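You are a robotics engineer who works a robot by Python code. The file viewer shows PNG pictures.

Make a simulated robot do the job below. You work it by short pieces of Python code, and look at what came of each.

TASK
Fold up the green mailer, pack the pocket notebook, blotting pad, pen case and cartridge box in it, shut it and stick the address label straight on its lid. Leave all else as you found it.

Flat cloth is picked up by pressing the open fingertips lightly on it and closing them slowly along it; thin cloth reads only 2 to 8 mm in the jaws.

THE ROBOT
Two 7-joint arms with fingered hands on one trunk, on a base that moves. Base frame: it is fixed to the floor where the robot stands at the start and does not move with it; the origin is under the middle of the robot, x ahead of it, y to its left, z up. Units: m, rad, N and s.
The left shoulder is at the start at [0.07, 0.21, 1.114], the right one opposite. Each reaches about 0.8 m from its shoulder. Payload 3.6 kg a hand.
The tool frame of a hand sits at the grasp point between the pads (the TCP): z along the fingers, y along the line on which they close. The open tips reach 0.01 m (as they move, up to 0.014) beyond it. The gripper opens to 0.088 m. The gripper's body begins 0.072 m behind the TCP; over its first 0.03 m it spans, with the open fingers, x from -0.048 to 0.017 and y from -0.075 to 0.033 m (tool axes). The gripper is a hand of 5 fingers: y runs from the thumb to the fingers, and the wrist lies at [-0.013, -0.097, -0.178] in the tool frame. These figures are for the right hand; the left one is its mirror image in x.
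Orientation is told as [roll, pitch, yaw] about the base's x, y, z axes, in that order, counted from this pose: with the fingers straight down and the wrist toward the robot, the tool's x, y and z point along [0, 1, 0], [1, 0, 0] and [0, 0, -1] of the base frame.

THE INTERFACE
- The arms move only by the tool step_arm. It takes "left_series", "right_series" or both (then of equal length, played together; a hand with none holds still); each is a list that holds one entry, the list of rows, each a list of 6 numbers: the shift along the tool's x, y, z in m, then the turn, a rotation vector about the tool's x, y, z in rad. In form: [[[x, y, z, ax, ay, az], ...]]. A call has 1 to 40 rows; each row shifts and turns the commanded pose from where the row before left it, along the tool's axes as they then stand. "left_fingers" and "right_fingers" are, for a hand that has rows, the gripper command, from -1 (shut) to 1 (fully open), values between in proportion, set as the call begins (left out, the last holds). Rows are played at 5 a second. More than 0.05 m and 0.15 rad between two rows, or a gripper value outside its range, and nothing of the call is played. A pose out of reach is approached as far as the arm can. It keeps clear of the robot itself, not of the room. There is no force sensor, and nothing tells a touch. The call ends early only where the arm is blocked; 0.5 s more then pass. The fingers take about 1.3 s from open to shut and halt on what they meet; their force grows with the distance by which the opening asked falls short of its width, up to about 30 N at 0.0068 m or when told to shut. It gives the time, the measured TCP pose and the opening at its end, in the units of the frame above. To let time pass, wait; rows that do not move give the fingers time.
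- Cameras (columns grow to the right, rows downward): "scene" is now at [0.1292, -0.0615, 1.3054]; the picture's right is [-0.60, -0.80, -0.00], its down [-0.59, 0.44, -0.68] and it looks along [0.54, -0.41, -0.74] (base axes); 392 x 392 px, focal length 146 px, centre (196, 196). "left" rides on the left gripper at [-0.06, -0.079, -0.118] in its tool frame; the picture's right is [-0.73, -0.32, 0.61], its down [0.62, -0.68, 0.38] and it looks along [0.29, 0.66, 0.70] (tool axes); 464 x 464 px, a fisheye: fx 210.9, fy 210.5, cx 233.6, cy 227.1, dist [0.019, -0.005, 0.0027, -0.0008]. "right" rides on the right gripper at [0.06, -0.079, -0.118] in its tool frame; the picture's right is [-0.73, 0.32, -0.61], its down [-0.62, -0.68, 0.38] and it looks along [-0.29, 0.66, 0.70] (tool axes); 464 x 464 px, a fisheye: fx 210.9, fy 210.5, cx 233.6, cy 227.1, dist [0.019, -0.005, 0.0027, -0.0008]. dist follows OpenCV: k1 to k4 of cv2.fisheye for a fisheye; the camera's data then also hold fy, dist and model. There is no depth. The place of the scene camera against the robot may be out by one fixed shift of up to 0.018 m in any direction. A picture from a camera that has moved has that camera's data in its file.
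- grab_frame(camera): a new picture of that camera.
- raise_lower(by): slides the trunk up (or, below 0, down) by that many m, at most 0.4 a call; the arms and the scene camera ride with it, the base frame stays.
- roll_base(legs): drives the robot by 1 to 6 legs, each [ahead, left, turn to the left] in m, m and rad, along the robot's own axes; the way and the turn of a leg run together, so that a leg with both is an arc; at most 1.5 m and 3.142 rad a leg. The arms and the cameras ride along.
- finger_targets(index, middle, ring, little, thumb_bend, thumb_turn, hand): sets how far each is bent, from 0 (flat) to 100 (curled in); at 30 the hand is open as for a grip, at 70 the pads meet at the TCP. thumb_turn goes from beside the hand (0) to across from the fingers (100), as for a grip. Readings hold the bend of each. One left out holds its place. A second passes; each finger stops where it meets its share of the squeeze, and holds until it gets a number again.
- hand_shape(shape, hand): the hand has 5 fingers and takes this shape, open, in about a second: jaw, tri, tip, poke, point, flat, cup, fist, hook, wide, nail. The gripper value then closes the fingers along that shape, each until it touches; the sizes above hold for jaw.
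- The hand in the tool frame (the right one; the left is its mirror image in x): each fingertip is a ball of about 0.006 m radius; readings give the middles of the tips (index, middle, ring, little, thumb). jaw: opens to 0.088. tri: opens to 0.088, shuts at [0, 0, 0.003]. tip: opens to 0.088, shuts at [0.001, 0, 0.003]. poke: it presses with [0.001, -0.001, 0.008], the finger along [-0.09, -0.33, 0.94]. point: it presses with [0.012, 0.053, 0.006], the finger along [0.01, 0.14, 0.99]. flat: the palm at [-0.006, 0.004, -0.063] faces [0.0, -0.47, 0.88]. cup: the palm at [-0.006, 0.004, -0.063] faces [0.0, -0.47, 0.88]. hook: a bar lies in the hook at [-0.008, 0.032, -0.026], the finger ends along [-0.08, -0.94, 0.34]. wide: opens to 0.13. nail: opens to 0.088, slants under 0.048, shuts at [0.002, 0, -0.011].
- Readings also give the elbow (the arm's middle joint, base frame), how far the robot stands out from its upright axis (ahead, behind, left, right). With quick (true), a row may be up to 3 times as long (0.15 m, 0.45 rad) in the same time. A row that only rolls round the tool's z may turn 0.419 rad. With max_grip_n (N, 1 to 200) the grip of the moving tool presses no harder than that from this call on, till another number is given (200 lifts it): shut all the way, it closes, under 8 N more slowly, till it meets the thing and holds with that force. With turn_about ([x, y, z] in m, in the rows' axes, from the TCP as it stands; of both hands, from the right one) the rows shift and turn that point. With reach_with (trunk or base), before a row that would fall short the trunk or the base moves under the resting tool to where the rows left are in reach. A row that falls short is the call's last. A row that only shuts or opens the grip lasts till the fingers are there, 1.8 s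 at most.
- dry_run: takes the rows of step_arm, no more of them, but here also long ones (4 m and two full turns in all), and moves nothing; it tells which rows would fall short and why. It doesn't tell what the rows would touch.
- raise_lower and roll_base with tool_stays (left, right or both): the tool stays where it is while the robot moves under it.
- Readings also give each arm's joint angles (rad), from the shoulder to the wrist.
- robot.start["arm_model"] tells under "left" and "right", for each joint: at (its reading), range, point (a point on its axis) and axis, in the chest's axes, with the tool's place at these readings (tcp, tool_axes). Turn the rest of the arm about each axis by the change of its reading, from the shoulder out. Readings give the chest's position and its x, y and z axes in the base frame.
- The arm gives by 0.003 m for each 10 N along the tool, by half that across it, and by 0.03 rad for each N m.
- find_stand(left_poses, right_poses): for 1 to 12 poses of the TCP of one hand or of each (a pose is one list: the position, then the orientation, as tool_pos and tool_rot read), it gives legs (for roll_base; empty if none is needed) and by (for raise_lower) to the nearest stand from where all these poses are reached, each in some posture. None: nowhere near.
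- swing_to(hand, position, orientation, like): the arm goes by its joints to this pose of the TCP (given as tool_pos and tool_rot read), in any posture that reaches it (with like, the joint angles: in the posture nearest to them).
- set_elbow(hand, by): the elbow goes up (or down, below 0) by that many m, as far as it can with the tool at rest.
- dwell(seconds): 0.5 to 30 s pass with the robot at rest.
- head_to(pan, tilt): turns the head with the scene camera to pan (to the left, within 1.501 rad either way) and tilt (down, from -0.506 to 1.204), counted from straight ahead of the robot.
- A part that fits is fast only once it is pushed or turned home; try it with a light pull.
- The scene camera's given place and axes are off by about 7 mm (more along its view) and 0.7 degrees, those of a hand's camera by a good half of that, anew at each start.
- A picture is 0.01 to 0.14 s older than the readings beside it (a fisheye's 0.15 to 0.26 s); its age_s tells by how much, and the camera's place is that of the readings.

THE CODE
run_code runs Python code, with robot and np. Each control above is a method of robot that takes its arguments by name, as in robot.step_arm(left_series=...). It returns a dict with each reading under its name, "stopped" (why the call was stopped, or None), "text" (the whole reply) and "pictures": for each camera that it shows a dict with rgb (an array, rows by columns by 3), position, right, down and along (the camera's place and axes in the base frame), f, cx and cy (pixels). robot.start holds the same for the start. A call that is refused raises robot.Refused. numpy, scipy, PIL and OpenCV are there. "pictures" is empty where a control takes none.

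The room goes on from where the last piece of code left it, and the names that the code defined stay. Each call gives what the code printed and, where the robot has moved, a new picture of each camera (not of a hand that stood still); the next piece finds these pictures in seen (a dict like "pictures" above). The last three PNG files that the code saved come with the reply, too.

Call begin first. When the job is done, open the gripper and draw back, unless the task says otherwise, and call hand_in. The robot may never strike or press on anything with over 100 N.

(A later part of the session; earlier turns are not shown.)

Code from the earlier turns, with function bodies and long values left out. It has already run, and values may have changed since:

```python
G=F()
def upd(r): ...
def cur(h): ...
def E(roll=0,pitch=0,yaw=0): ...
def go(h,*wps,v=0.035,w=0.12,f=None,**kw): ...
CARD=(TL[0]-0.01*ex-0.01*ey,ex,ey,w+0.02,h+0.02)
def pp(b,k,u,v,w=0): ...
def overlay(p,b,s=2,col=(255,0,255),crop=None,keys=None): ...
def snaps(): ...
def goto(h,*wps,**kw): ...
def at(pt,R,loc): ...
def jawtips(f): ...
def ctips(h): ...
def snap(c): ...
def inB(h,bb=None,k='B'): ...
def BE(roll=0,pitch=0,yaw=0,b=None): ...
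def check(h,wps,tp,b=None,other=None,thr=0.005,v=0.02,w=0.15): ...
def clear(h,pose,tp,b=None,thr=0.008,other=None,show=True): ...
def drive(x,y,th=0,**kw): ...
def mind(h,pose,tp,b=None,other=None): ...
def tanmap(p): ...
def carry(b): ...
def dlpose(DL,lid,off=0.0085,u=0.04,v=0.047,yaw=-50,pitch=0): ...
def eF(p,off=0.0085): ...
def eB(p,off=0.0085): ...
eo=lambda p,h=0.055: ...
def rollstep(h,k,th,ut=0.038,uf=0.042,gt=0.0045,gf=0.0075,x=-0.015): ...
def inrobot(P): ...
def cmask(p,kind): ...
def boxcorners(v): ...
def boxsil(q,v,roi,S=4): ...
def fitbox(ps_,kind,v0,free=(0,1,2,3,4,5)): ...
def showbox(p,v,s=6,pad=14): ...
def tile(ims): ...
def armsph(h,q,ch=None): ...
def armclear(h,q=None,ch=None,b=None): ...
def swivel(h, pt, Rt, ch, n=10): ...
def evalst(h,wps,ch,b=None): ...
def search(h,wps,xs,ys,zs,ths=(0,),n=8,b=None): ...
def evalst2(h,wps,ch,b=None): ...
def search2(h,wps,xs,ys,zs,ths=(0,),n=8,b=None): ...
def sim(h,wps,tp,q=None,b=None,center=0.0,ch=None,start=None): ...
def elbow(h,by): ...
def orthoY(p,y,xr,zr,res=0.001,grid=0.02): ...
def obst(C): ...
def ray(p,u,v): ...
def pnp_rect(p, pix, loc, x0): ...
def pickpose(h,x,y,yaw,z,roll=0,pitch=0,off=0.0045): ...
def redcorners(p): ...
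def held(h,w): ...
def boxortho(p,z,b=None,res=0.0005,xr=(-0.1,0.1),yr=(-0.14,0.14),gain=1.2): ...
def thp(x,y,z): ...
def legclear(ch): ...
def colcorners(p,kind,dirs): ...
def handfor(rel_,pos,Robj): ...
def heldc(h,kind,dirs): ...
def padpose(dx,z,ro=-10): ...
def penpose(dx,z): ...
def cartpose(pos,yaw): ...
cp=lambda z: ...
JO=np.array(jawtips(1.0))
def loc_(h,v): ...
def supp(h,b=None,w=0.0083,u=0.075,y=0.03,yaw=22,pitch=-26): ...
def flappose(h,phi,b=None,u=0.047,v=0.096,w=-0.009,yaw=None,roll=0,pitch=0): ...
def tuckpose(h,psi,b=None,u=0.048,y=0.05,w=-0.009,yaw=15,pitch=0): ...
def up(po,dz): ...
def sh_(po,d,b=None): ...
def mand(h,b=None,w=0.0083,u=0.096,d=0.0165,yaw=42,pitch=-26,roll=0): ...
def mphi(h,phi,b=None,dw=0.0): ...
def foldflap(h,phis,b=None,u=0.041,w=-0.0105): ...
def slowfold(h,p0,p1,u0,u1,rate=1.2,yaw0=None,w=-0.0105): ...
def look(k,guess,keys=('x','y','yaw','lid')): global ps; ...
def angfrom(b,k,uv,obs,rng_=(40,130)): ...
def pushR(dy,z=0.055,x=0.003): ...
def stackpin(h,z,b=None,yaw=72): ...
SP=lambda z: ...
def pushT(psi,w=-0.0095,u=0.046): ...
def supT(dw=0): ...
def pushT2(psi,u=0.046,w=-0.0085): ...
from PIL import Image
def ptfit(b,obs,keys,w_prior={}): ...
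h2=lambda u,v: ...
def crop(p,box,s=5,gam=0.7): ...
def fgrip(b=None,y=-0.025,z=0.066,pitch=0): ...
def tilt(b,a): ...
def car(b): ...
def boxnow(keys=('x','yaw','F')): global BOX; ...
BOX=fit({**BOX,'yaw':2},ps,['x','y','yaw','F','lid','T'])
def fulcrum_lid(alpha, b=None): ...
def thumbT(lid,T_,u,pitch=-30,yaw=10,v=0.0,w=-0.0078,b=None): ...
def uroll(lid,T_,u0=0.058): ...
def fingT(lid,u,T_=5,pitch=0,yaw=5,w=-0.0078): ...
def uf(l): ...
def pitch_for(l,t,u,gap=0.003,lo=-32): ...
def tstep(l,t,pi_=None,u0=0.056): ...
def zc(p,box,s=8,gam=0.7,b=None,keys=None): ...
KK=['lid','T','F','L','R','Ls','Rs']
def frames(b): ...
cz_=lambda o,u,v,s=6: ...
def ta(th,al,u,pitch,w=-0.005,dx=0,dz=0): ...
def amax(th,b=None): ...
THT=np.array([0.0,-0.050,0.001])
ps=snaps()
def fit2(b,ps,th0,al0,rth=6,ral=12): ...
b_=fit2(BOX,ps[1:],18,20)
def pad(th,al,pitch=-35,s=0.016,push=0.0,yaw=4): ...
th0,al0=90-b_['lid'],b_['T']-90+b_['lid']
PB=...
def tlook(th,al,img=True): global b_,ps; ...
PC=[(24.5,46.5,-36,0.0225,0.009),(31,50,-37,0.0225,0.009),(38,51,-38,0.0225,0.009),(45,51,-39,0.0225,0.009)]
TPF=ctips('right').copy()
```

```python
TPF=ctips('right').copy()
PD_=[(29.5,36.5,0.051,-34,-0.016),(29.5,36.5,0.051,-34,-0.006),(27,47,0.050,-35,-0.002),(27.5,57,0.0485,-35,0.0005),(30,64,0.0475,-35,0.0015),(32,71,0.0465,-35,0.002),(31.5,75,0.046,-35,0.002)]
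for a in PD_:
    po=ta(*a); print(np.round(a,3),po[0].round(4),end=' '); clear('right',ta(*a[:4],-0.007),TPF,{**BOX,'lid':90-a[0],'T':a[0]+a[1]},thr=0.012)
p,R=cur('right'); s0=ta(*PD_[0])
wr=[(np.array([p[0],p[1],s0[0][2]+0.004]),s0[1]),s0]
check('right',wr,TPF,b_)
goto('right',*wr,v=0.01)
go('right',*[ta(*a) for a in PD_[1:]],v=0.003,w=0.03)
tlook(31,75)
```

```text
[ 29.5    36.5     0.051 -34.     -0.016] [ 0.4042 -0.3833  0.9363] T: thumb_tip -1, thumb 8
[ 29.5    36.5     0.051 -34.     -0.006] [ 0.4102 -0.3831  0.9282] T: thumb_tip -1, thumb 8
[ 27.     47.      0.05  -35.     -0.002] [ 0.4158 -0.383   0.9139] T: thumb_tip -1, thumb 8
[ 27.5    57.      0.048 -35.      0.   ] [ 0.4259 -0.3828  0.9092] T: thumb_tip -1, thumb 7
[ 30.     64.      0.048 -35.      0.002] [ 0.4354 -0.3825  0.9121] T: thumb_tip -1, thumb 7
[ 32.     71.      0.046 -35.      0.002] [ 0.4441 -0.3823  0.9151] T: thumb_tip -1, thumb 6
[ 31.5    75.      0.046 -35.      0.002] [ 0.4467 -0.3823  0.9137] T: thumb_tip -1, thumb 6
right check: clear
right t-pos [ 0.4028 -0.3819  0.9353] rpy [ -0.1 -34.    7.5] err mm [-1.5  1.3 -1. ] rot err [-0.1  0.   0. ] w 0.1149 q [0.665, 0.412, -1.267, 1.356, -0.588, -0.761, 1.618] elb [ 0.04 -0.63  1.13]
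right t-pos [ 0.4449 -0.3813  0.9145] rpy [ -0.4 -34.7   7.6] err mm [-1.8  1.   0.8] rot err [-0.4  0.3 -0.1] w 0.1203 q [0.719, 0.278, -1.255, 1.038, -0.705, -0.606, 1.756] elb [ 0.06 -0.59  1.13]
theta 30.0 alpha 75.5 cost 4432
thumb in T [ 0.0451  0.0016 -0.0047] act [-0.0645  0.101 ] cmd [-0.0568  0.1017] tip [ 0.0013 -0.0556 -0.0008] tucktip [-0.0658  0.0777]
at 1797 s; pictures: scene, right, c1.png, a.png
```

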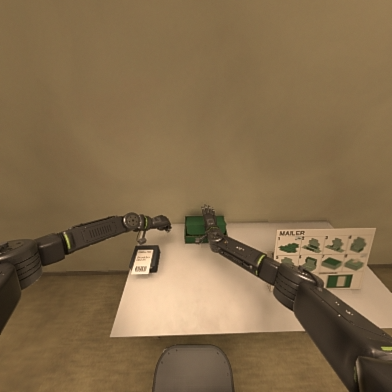

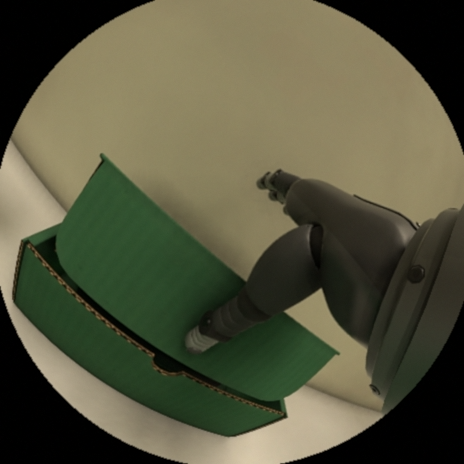

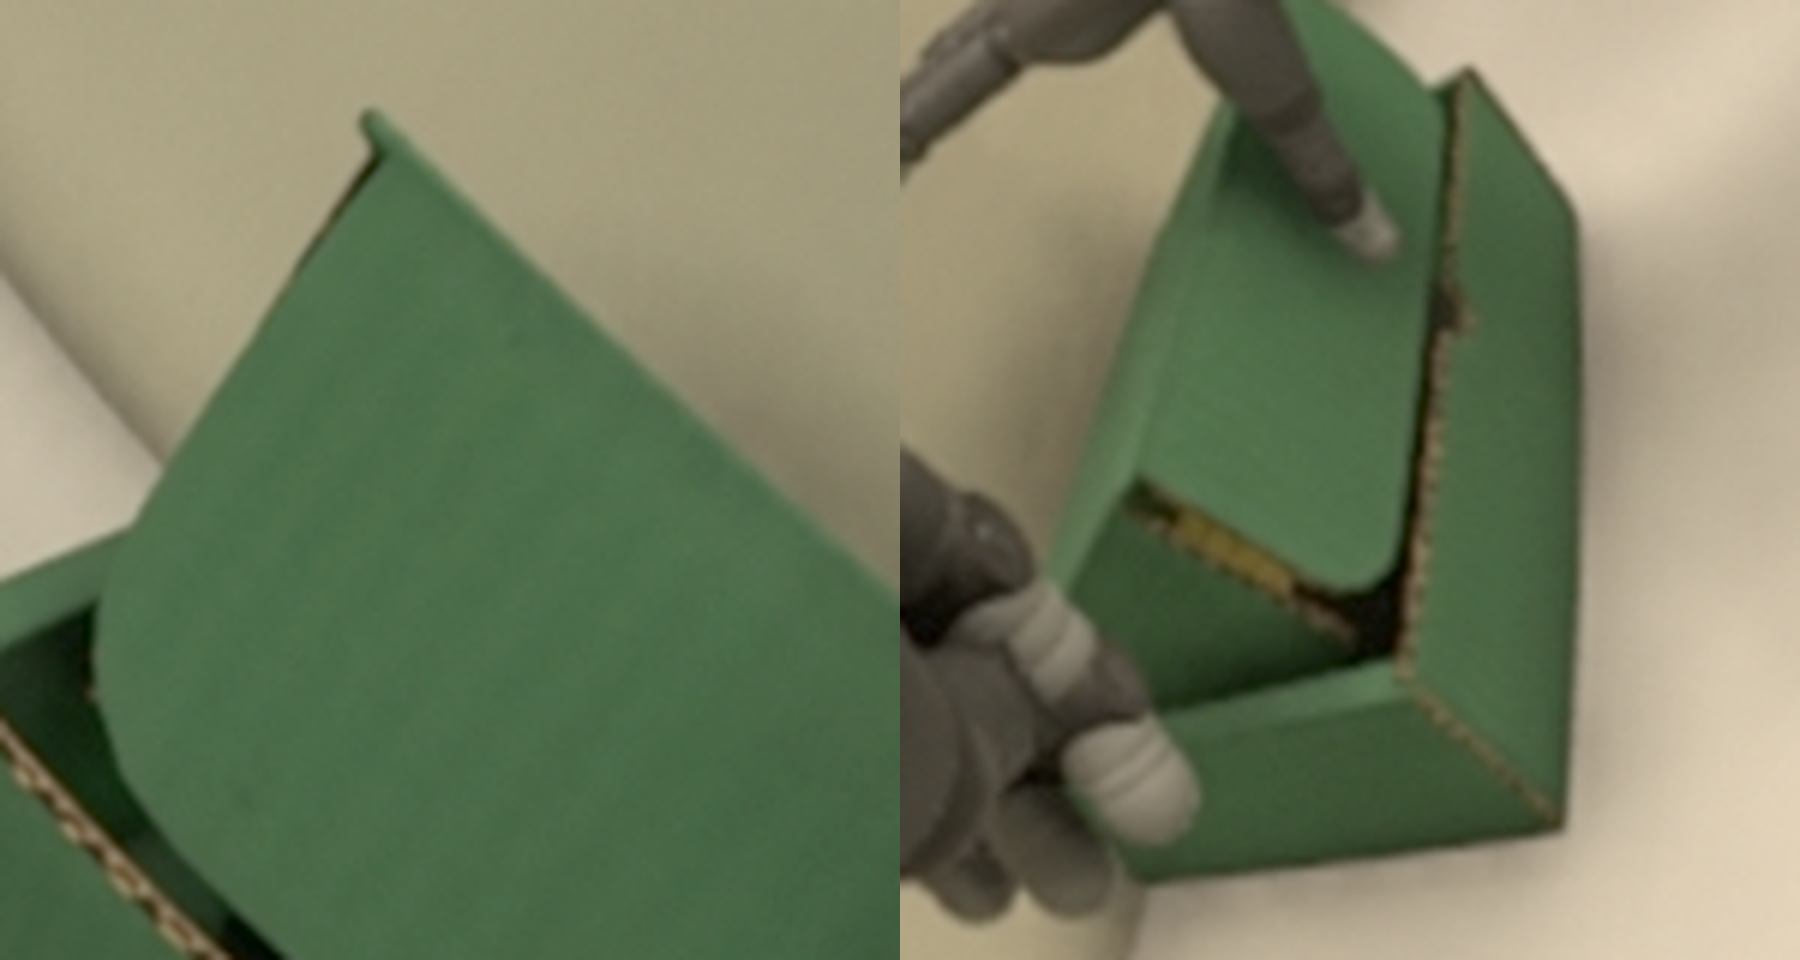

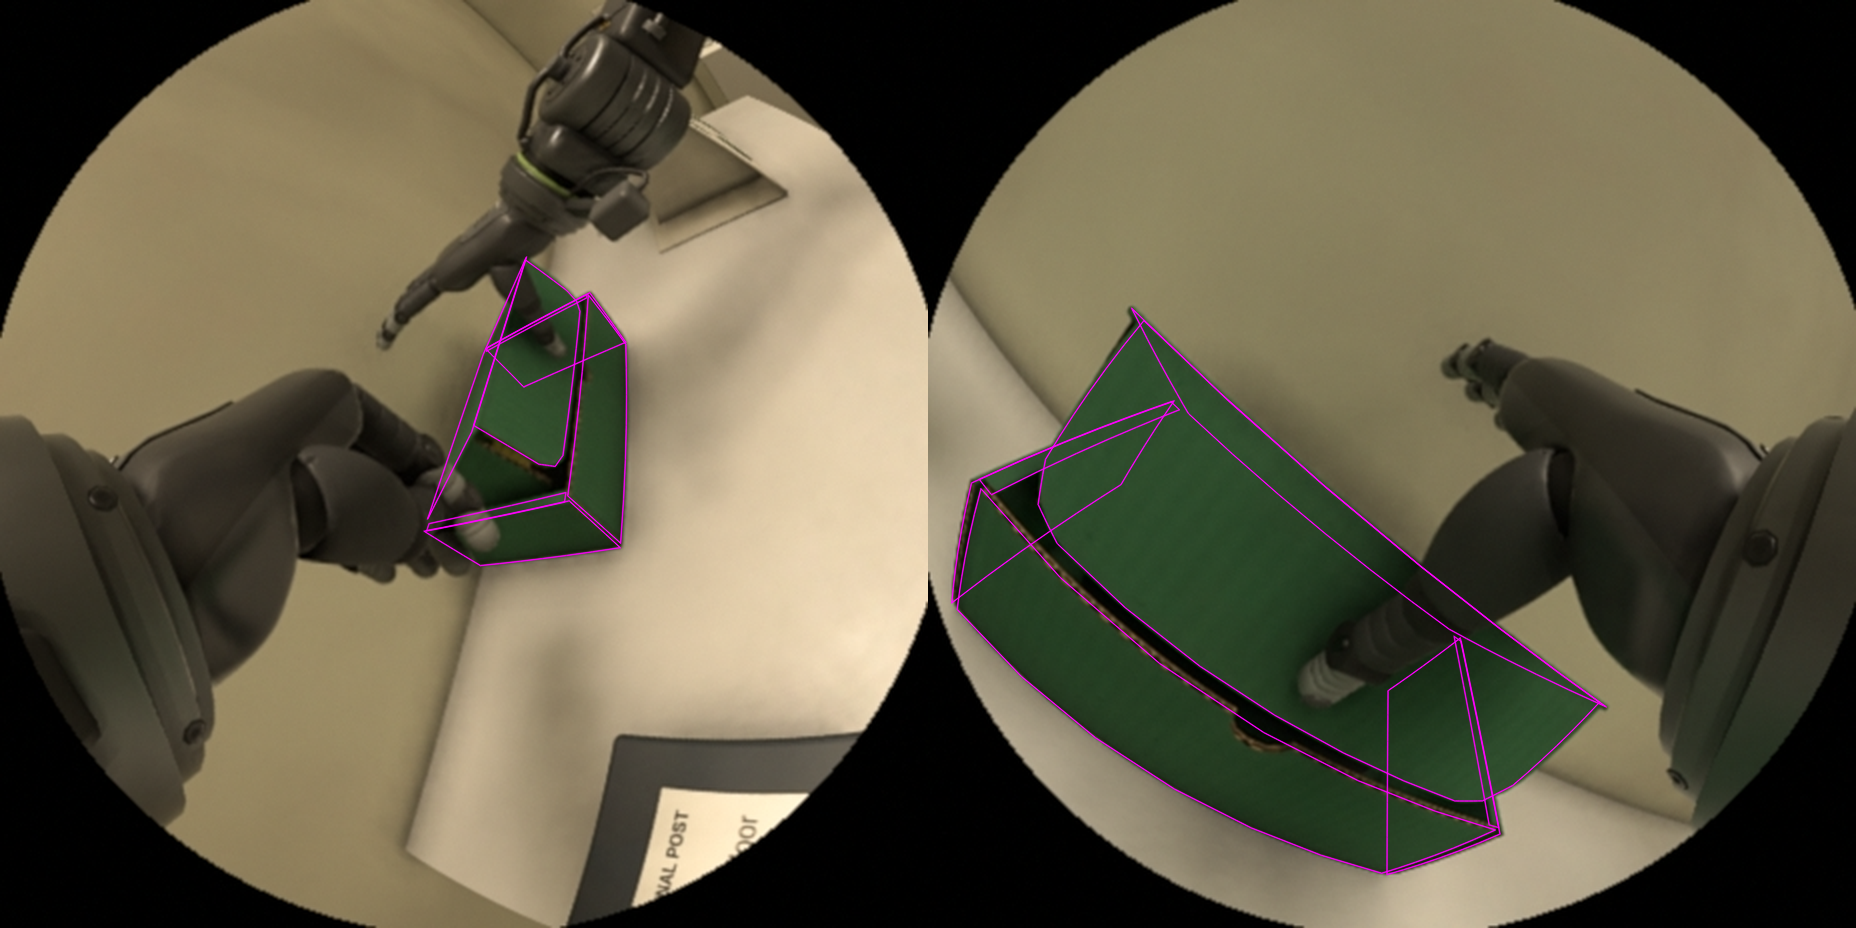

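```python
go('right',ta(29.5,77.5,0.046,-35,0.002),ta(26.5,80,0.0457,-35,0.002),ta(22.5,82,0.0455,-35,0.002),v=0.004,w=0.03)
tlook(22,82)
```

```text
right t-pos [ 0.4426 -0.3816  0.892 ] rpy [ -0.3 -34.7   7.7] err mm [ 0.2  0.7 -1.7] rot err [-0.3  0.3  0.1] w 0.1196 q [0.693, 0.232, -1.244, 0.941, -0.827, -0.572, 1.861] elb [ 0.06 -0.57  1.13]
theta 20.5 alpha 82.0 cost 6052
thumb in T [ 0.0438  0.0001 -0.0012] act [-0.066   0.0793] cmd [-0.0612  0.0817] tip [ 0.0001 -0.0545 -0.001 ] tucktip [-0.0681  0.0552]
at 1799 s; pictures: scene, right, c1.png, a.png
```

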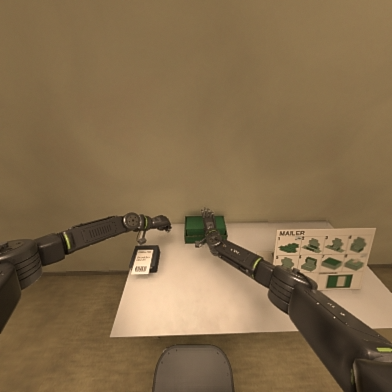

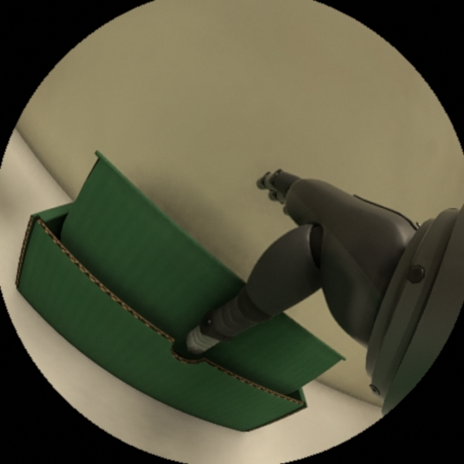

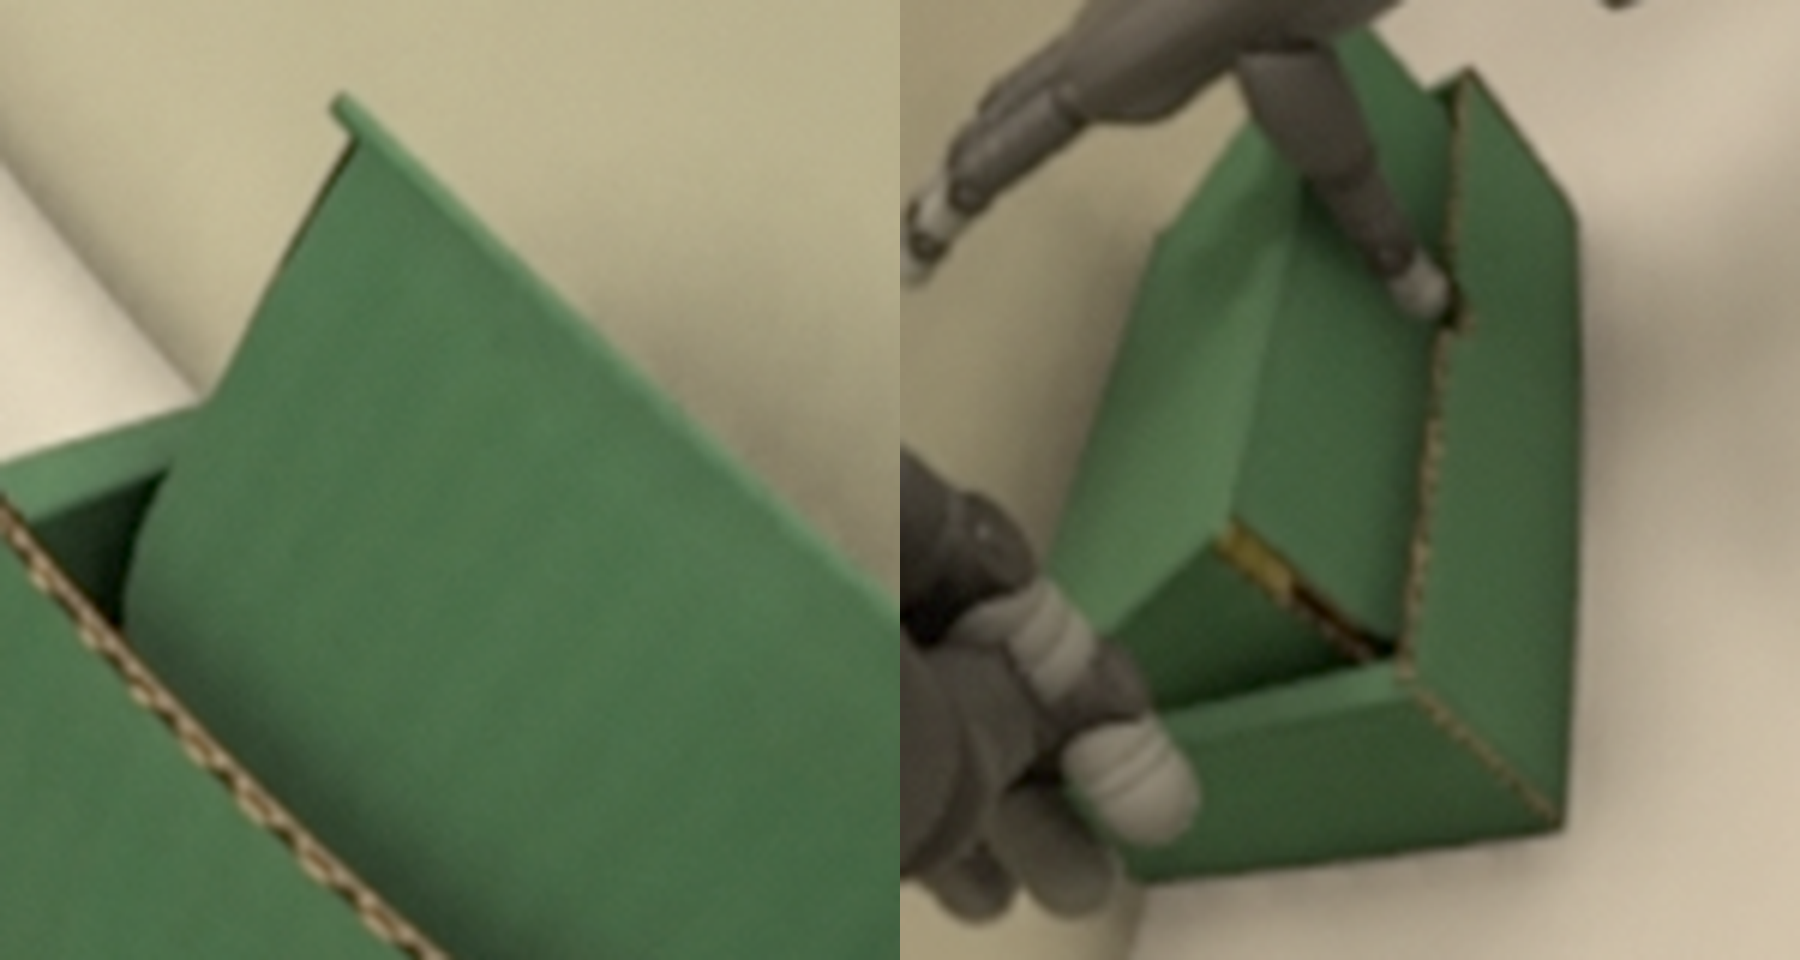

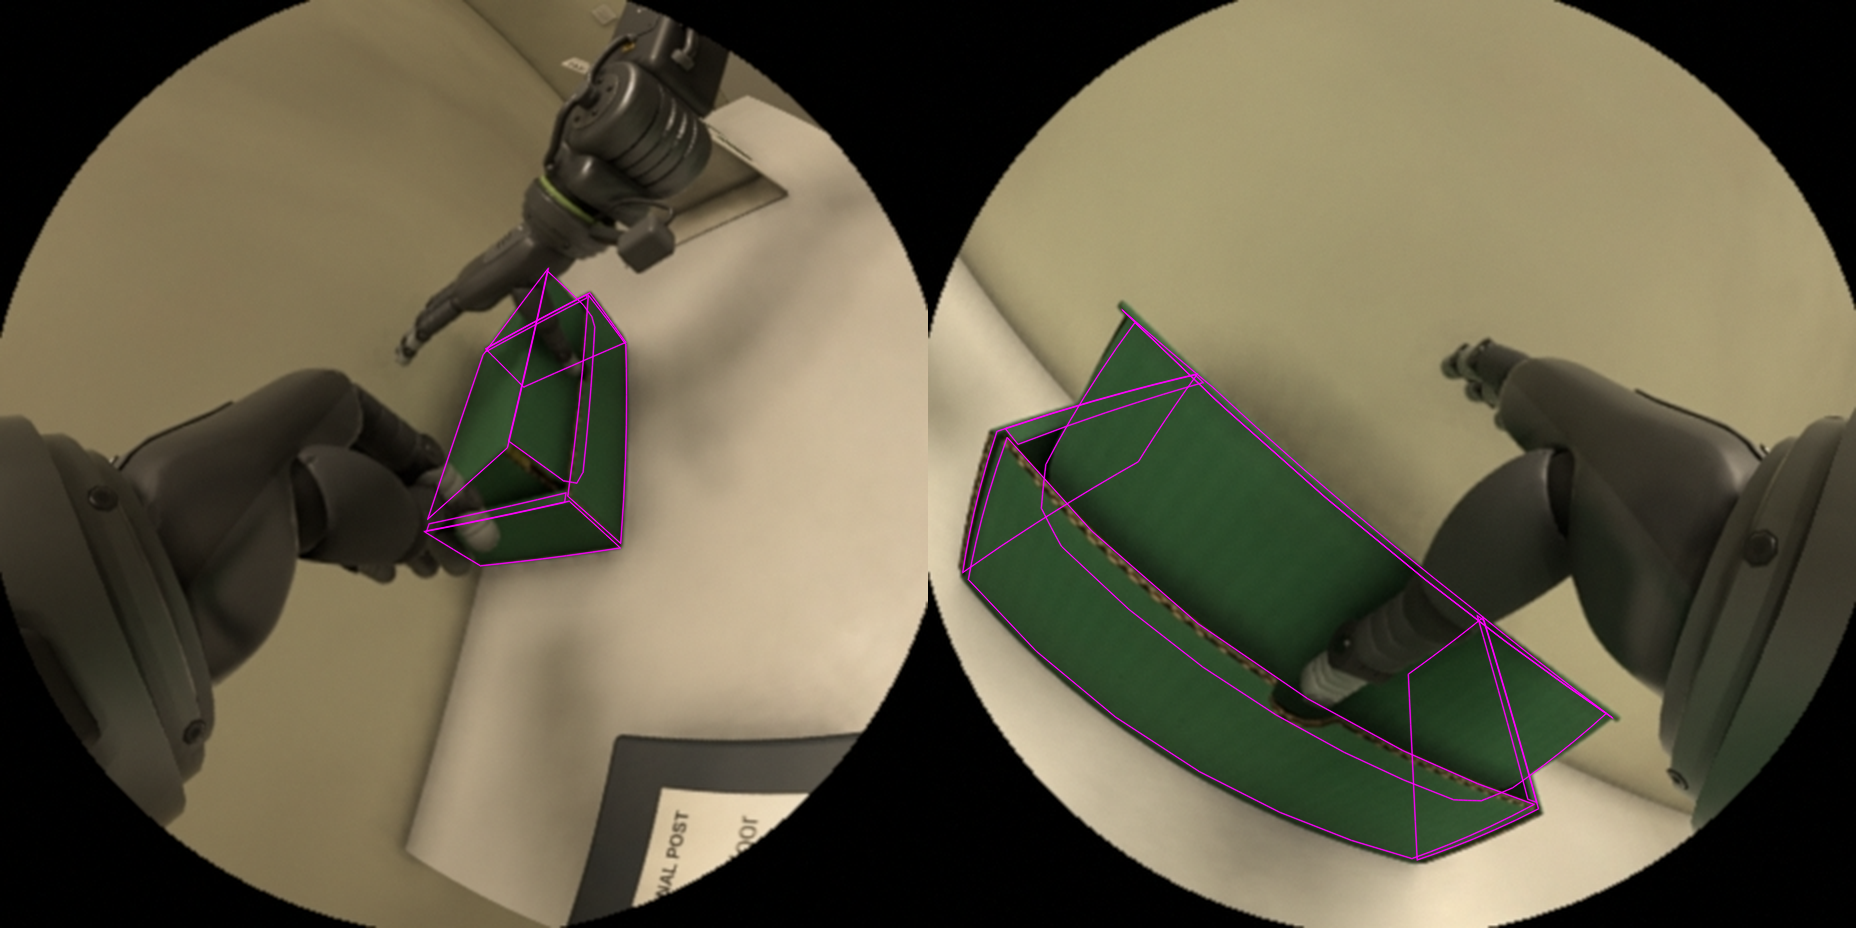

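```python
def lidp(th,u=0.118,w=-0.0075,pitch=-12,yaw=3,v=0.005):
    return at(pp({**BOX,'lid':90-th},'lid',u,v,w),BE(0,pitch,yaw),JO[1])
p,R=cur('right')
wr=[(p+[-0.02,0,0.002],R),(p+[-0.045,0,0.02],R)]
check('right',wr,TPF,b_)
go('right',*wr,v=0.008)
s0=lidp(24,w=-0.016)
check('right',[s0],JO,{**b_,'lid':66})
go('right',s0,v=0.012,w=0.08,f=1)
pl=snap('left')
go('right',*[lidp(th) for th in (20,15,10,5,2)],v=0.004)
ps=snaps()
Image.fromarray(np.hstack([zc(pl,(200,135,350,295),6),zc(ps[1],(200,135,350,295),6)])).save('c1.png')
print(G.r['right_bend'],inB('right',BOX,'base').round(4))
```

```text
right check: F@0: thumb_tip 1 | T@0: thumb_tip -1, thumb 5
right t-pos [ 0.3979 -0.3807  0.9116] rpy [ -0.5 -34.8   7.7] err mm [ 0.5  1.7 -2.1] rot err [-0.4  0.2  0. ] w 0.1153 q [0.623, 0.38, -1.267, 1.286, -0.705, -0.738, 1.707] elb [ 0.03 -0.62  1.12]
right check: clear
right t-pos [ 0.3834 -0.3753  0.9104] rpy [ -0.2 -12.    4.4] err mm [-1.1  1.3 -0.8] rot err [-0.2 -0.  -0.1] w 0.0809 q [0.778, 0.367, -1.302, 1.335, 0.042, -0.908, 1.243] elb [ 0.07 -0.61  1.15]
right t-pos [ 0.3692 -0.3769  0.8605] rpy [ -0.2 -12.2   4.4] err mm [1.  0.1 0.3] rot err [-0.2 -0.2 -0. ] w 0.0805 q [0.709, 0.325, -1.326, 1.216, -0.079, -0.812, 1.337] elb [ 0.06 -0.6   1.13]
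[31.0, 30.0, 30.0, 30.0, 34.0, 97.0] [[-0.0454  0.0193  0.0866]
 [-0.0433  0.0047  0.0856]
 [-0.0441 -0.0088  0.0892]
 [-0.0489 -0.0221  0.105 ]
 [-0.1421  0.0085  0.0662]]
at 1808 s; pictures: scene, right, c1.png
```

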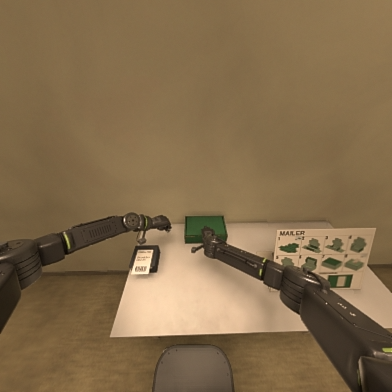

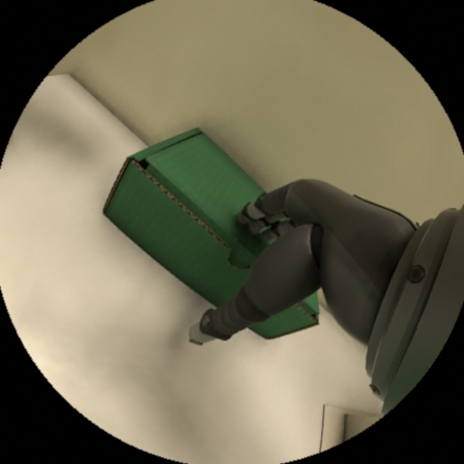

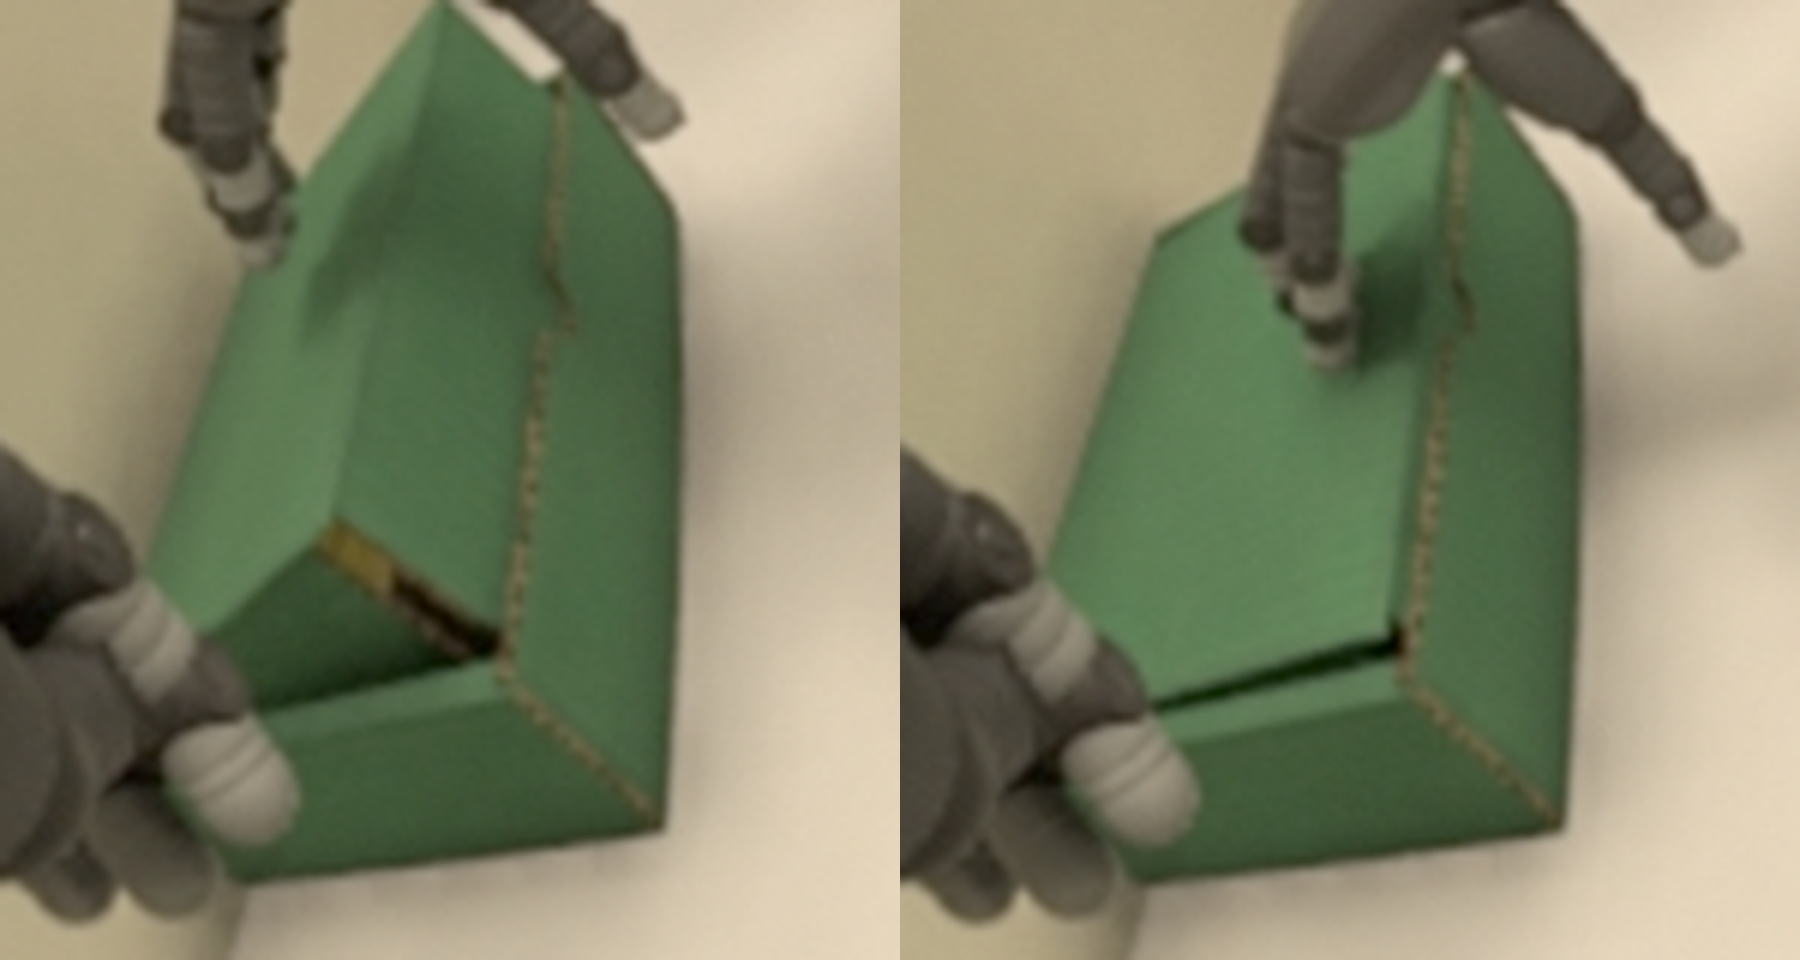

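```python
go('right',*[lidp(th) for th in (0,-1.5)],v=0.002)
print(G.r['right_bend'],inB('right',BOX,'base').round(4))
upd(robot.dwell(seconds=20))
ps=snaps()
Image.fromarray(np.hstack([zc(ps[2],(90,110,240,270),6),zc(ps[1],(200,135,350,295),6)])).save('c1.png')
```

```text
right t-pos [ 0.3674 -0.3762  0.8529] rpy [ -0.3 -12.    4.4] err mm [-0.3  0.8 -0.1] rot err [-0.3 -0.1 -0. ] w 0.0805 q [0.698, 0.316, -1.326, 1.196, -0.096, -0.801, 1.347] elb [ 0.05 -0.6   1.13]
[31.0, 30.0, 30.0, 30.0, 34.0, 97.0] [[-0.0471  0.02    0.0789]
 [-0.0459  0.0048  0.0777]
 [-0.0458 -0.008   0.0815]
 [-0.0506 -0.0213  0.0973]
 [-0.1439  0.0093  0.0587]]
at 1832 s; pictures: scene, right, c1.png
```

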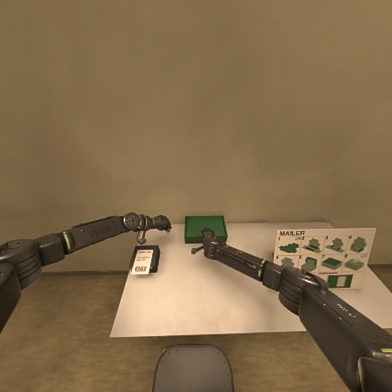

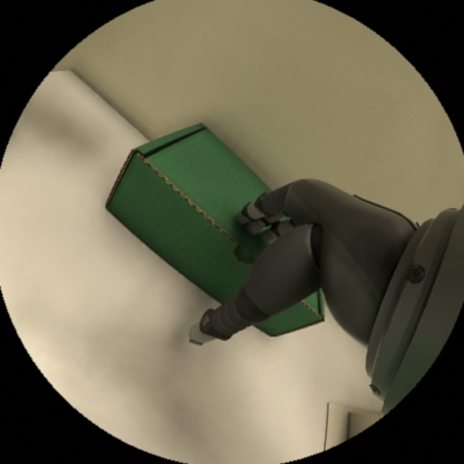

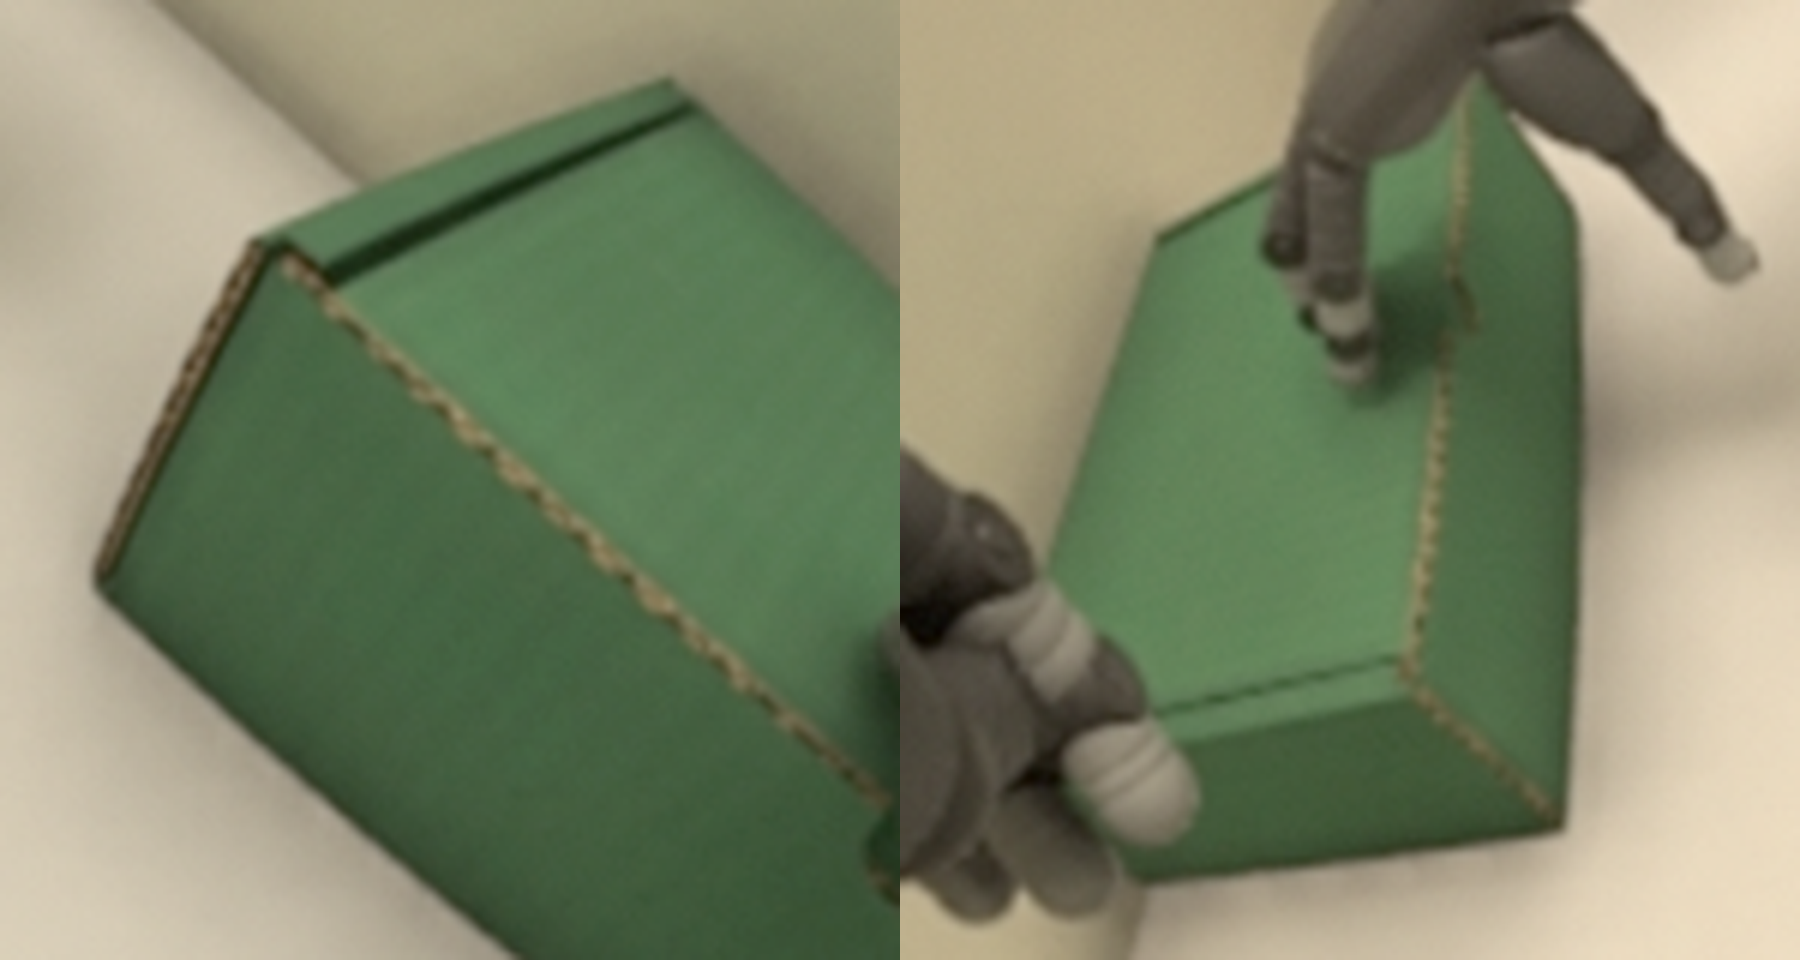

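```python
upd(robot.dwell(seconds=30))
p,R=cur('right')
go('right',(p+[0,0,0.012],R),v=0.002)
go('right',(p+[-0.01,0,0.04],R),v=0.008)
upd(robot.dwell(seconds=3))
ps=snaps()
Image.fromarray(np.hstack([zc(ps[2],(90,130,240,290),6),zc(ps[1],(200,135,350,295),6)])).save('c1.png')
```

```text
right t-pos [ 0.3672 -0.3756  0.8646] rpy [ -0.3 -12.    4.5] err mm [-0.5  1.4 -0.4] rot err [-0.3  0.   0.1] w 0.0801 q [0.707, 0.332, -1.319, 1.241, -0.072, -0.831, 1.325] elb [ 0.05 -0.6   1.13]
right t-pos [ 0.3563 -0.374   0.8935] rpy [ -0.3 -12.    4.5] err mm [-1.4  3.   0.5] rot err [-0.3  0.   0.1] w 0.0801 q [0.728, 0.394, -1.333, 1.4, -0.03, -0.934, 1.314] elb [ 0.05 -0.62  1.14]
at 1871 s; pictures: scene, right, c1.png
```

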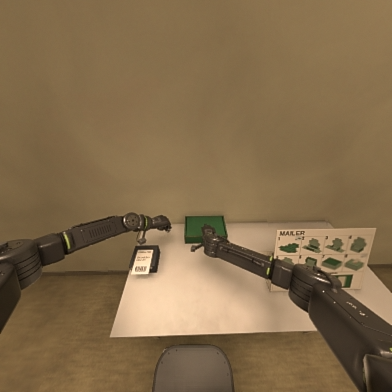

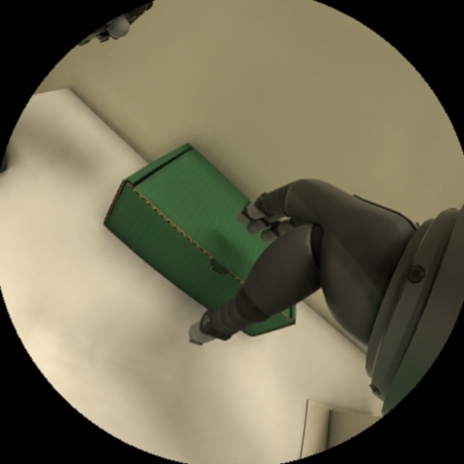

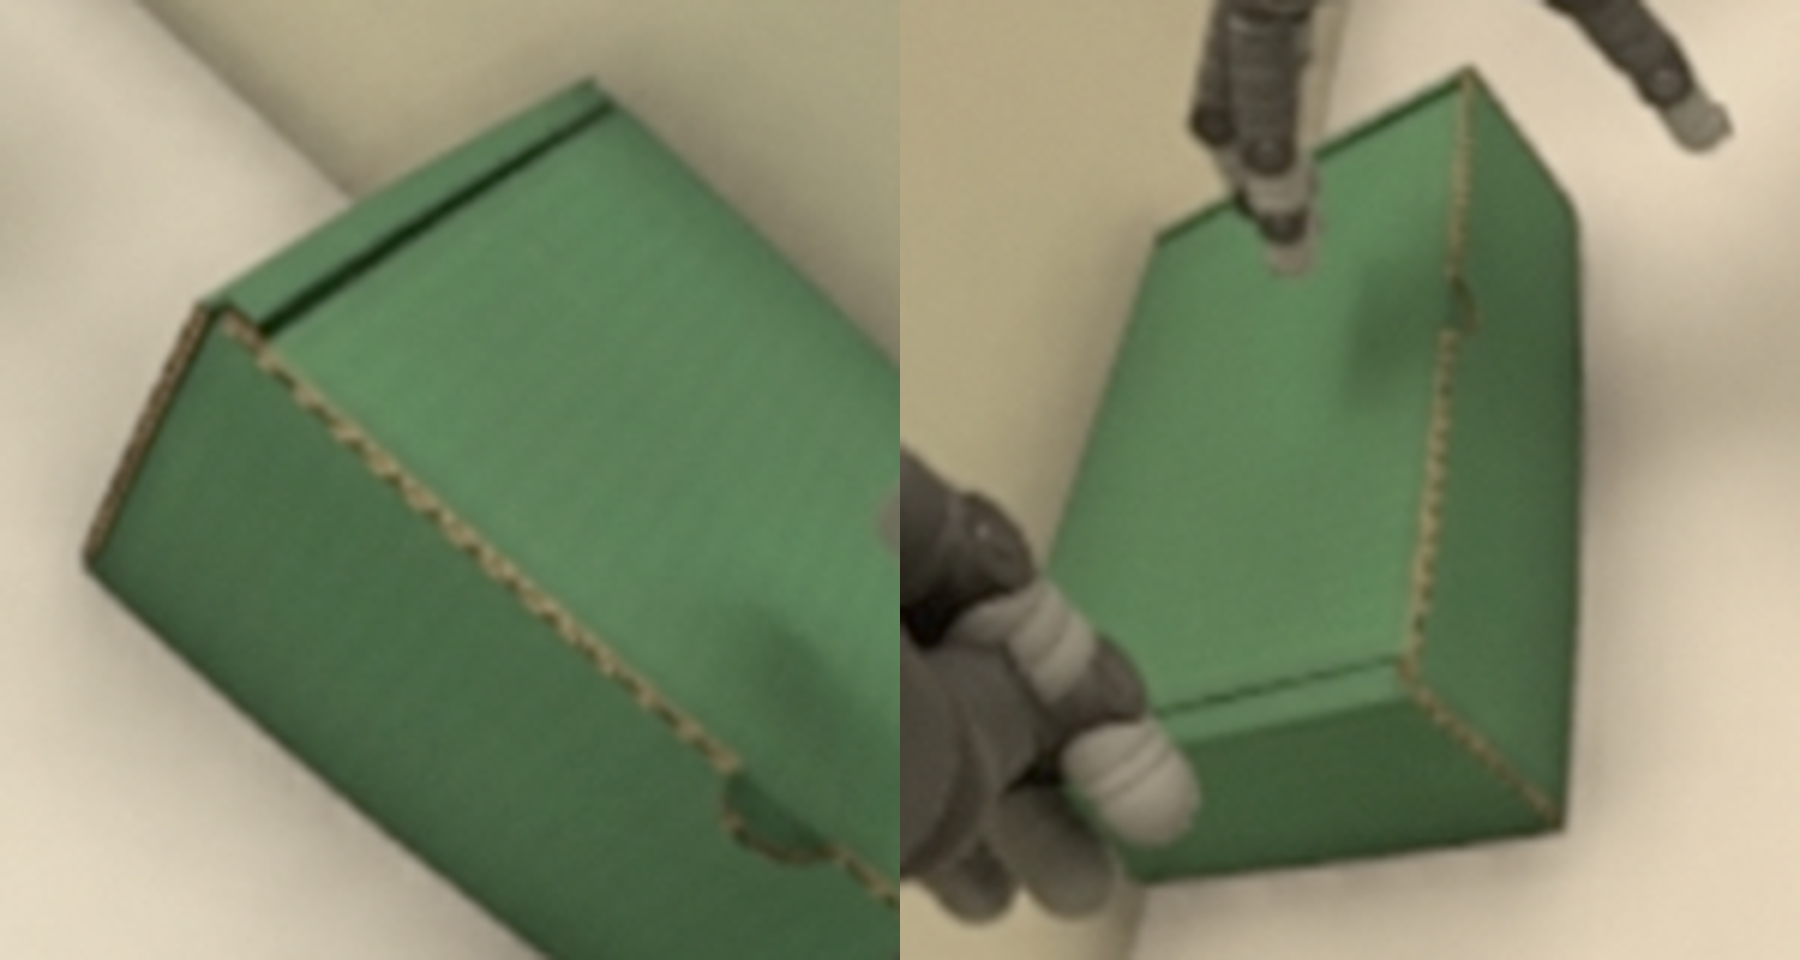

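```python
BOX.update(lid=90.7,T=89,F=90)
p,R=cur('right')
wr=[(p+[-0.08,-0.03,0.08],R),(np.array([0.17,-0.55,0.98]),E(0,-15,0))]
wl=[(np.array([0.27,-0.17,0.98]),E(0,-15,-45)),(np.array([0.17,-0.13,0.96]),E(0,-20,-20))]
sim('right',wr,JO); sim('left',wl,jawtips(-1))
```

```text
0 ok [ 0.69  0.67 -1.31  1.97  0.02 -1.22  1.31] marg 0.19 arm {} hand {}
1 ok [ 0.42  1.24 -1.31  2.34 -0.27 -1.09  1.61] marg 0.17 arm {} hand {}
0 ok [ 1.68  0.79 -2.54  1.9   2.45  0.36 -0.86] marg 0.03 arm {} hand {}
1 ok [ 1.41  1.   -2.53  2.24  2.54  1.02 -1.05] marg 0.03 arm {} hand {}
at 1871 s; pictures: none, as the robot has not moved
```

```python
p,R=cur('right')
goto('right',(p+[0,-0.05,0.07],R),v=0.02)
goto('left',up(cur('left'),0.02))
drive(-0.45,-0.30,0)
wl=[(np.array([0.12,-0.14,0.93]),E(0,-25,-30))]
sim('left',wl,jawtips(-1))
wr=[(np.array([0.10,-0.78,1.0]),E(0,-30,-15))]
sim('right',wr,JO)
```

```text
right t-pos [ 0.3577 -0.4271  0.9614] rpy [  0.4 -12.    4.3] err mm [ 0.  -0.1 -1.6] rot err [ 0.4  0.1 -0. ] w 0.0801 q [0.801, 0.609, -1.29, 1.67, 0.14, -1.012, 1.225] elb [ 0.05 -0.68  1.17]
left t-pos [ 0.3605 -0.1965  0.9721] rpy [ -0.1 -15.3 -58.2] err mm [ 0.5 -1.5  2.1] rot err [-0.3 -0.1 -0.2] w 0.0002 q [1.093, 0.749, -1.587, 1.382, 2.012, -0.377, -0.901] elb [0.07 0.08 1.24]
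base [-0.4448 -0.3052  0.    ] chest [-0.4427 -0.3032  1.3521] []
0 ok [ 1.32  0.72 -2.26  1.53  2.29  0.51 -0.67] marg 0.31 arm {} hand {}
0 ok [ 0.43  1.29 -1.01  1.61 -0.42 -0.53  1.93] marg 0.43 arm {} hand {}
at 1880 s; pictures: scene, right, left
```

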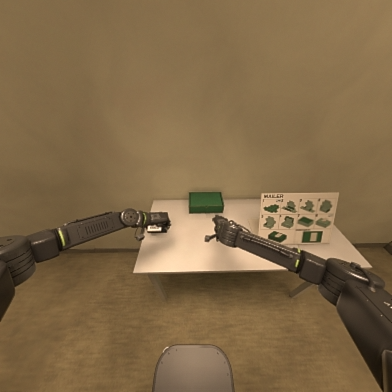

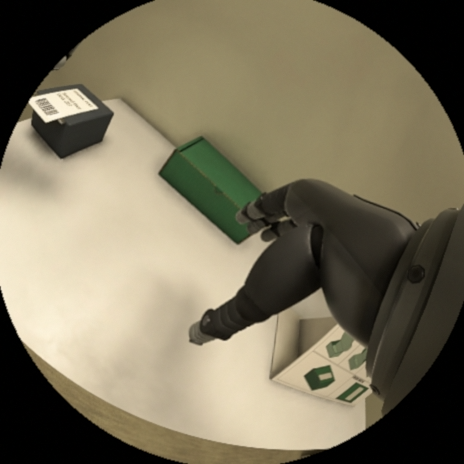

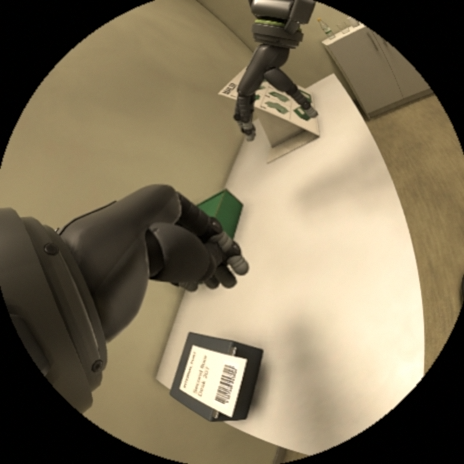

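```python
print(type(CARD), getattr(CARD,'shape',None))
import glob; print(sorted(glob.glob('/workdir/runs/start0/*.png'))[:60])
wl=[(np.array([0.14,-0.10,1.0]),E(0,-10,-50)),(np.array([0.20,-0.09,0.97]),E(0,-5,-50))]
sim('left',wl,JO)
wr=[(np.array([0.15,-0.33,0.90]),E(0,-30,35)),(np.array([0.24,-0.235,0.84]),E(0,-50,50))]
sim('right',wr,jawtips(-1))
print(mind('right',wr[1],jawtips(-1),other=('left',wl[1],JO)))
```

```text
<class 'tuple'> None
['/workdir/runs/start0/a.png', '/workdir/runs/start0/b.png', '/workdir/runs/start0/c.png', '/workdir/runs/start0/c1.png', '/workdir/runs/start0/c2.png', '/workdir/runs/start0/c3.png', '/workdir/runs/start0/cur_left.png', '/workdir/runs/start0/cur_right.png', '/workdir/runs/start0/cur_scene.png', '/workdir/runs/start0/o.png', '/workdir/runs/start0/s_a.png', '/workdir/runs/start0/s_b.png', '/workdir/runs/start0/z.png', '/workdir/runs/start0/z2.png']
0 ok [ 1.24  0.88 -1.69  1.41  1.94 -0.42 -0.7 ] marg 0.87 arm {} hand {}
1 ok [ 1.18  0.61 -1.58  0.91  2.08 -0.64 -0.96] marg 0.78 arm {} hand {}
0 ok [ 0.64  0.41 -1.2   1.2  -0.4  -0.15  1.25] marg 0.52 arm {} hand {}
1 FAIL [ 0.81 -0.27  0.37  0.09 -1.3   0.85  0.6 ] marg 0.05 arm {} hand {}
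{'table': 45, 'disp': 84, 'label': 104, 'card': 231, 'stand': 230, 'wall': 274, 'base': 134, 'F': 116, 'B': 261, 'FL': 116, 'FR': 238, 'BL': 193, 'BR': 304, 'L': 116, 'R': 240, 'Ls': 119, 'Rs': 238, 'Li': 120, 'Ri': 238, 'lid': 122, 'T': 123, 'DL': 128, 'DR': 242, 'hand': 125}
at 1880 s; pictures: none, as the robot has not moved
```

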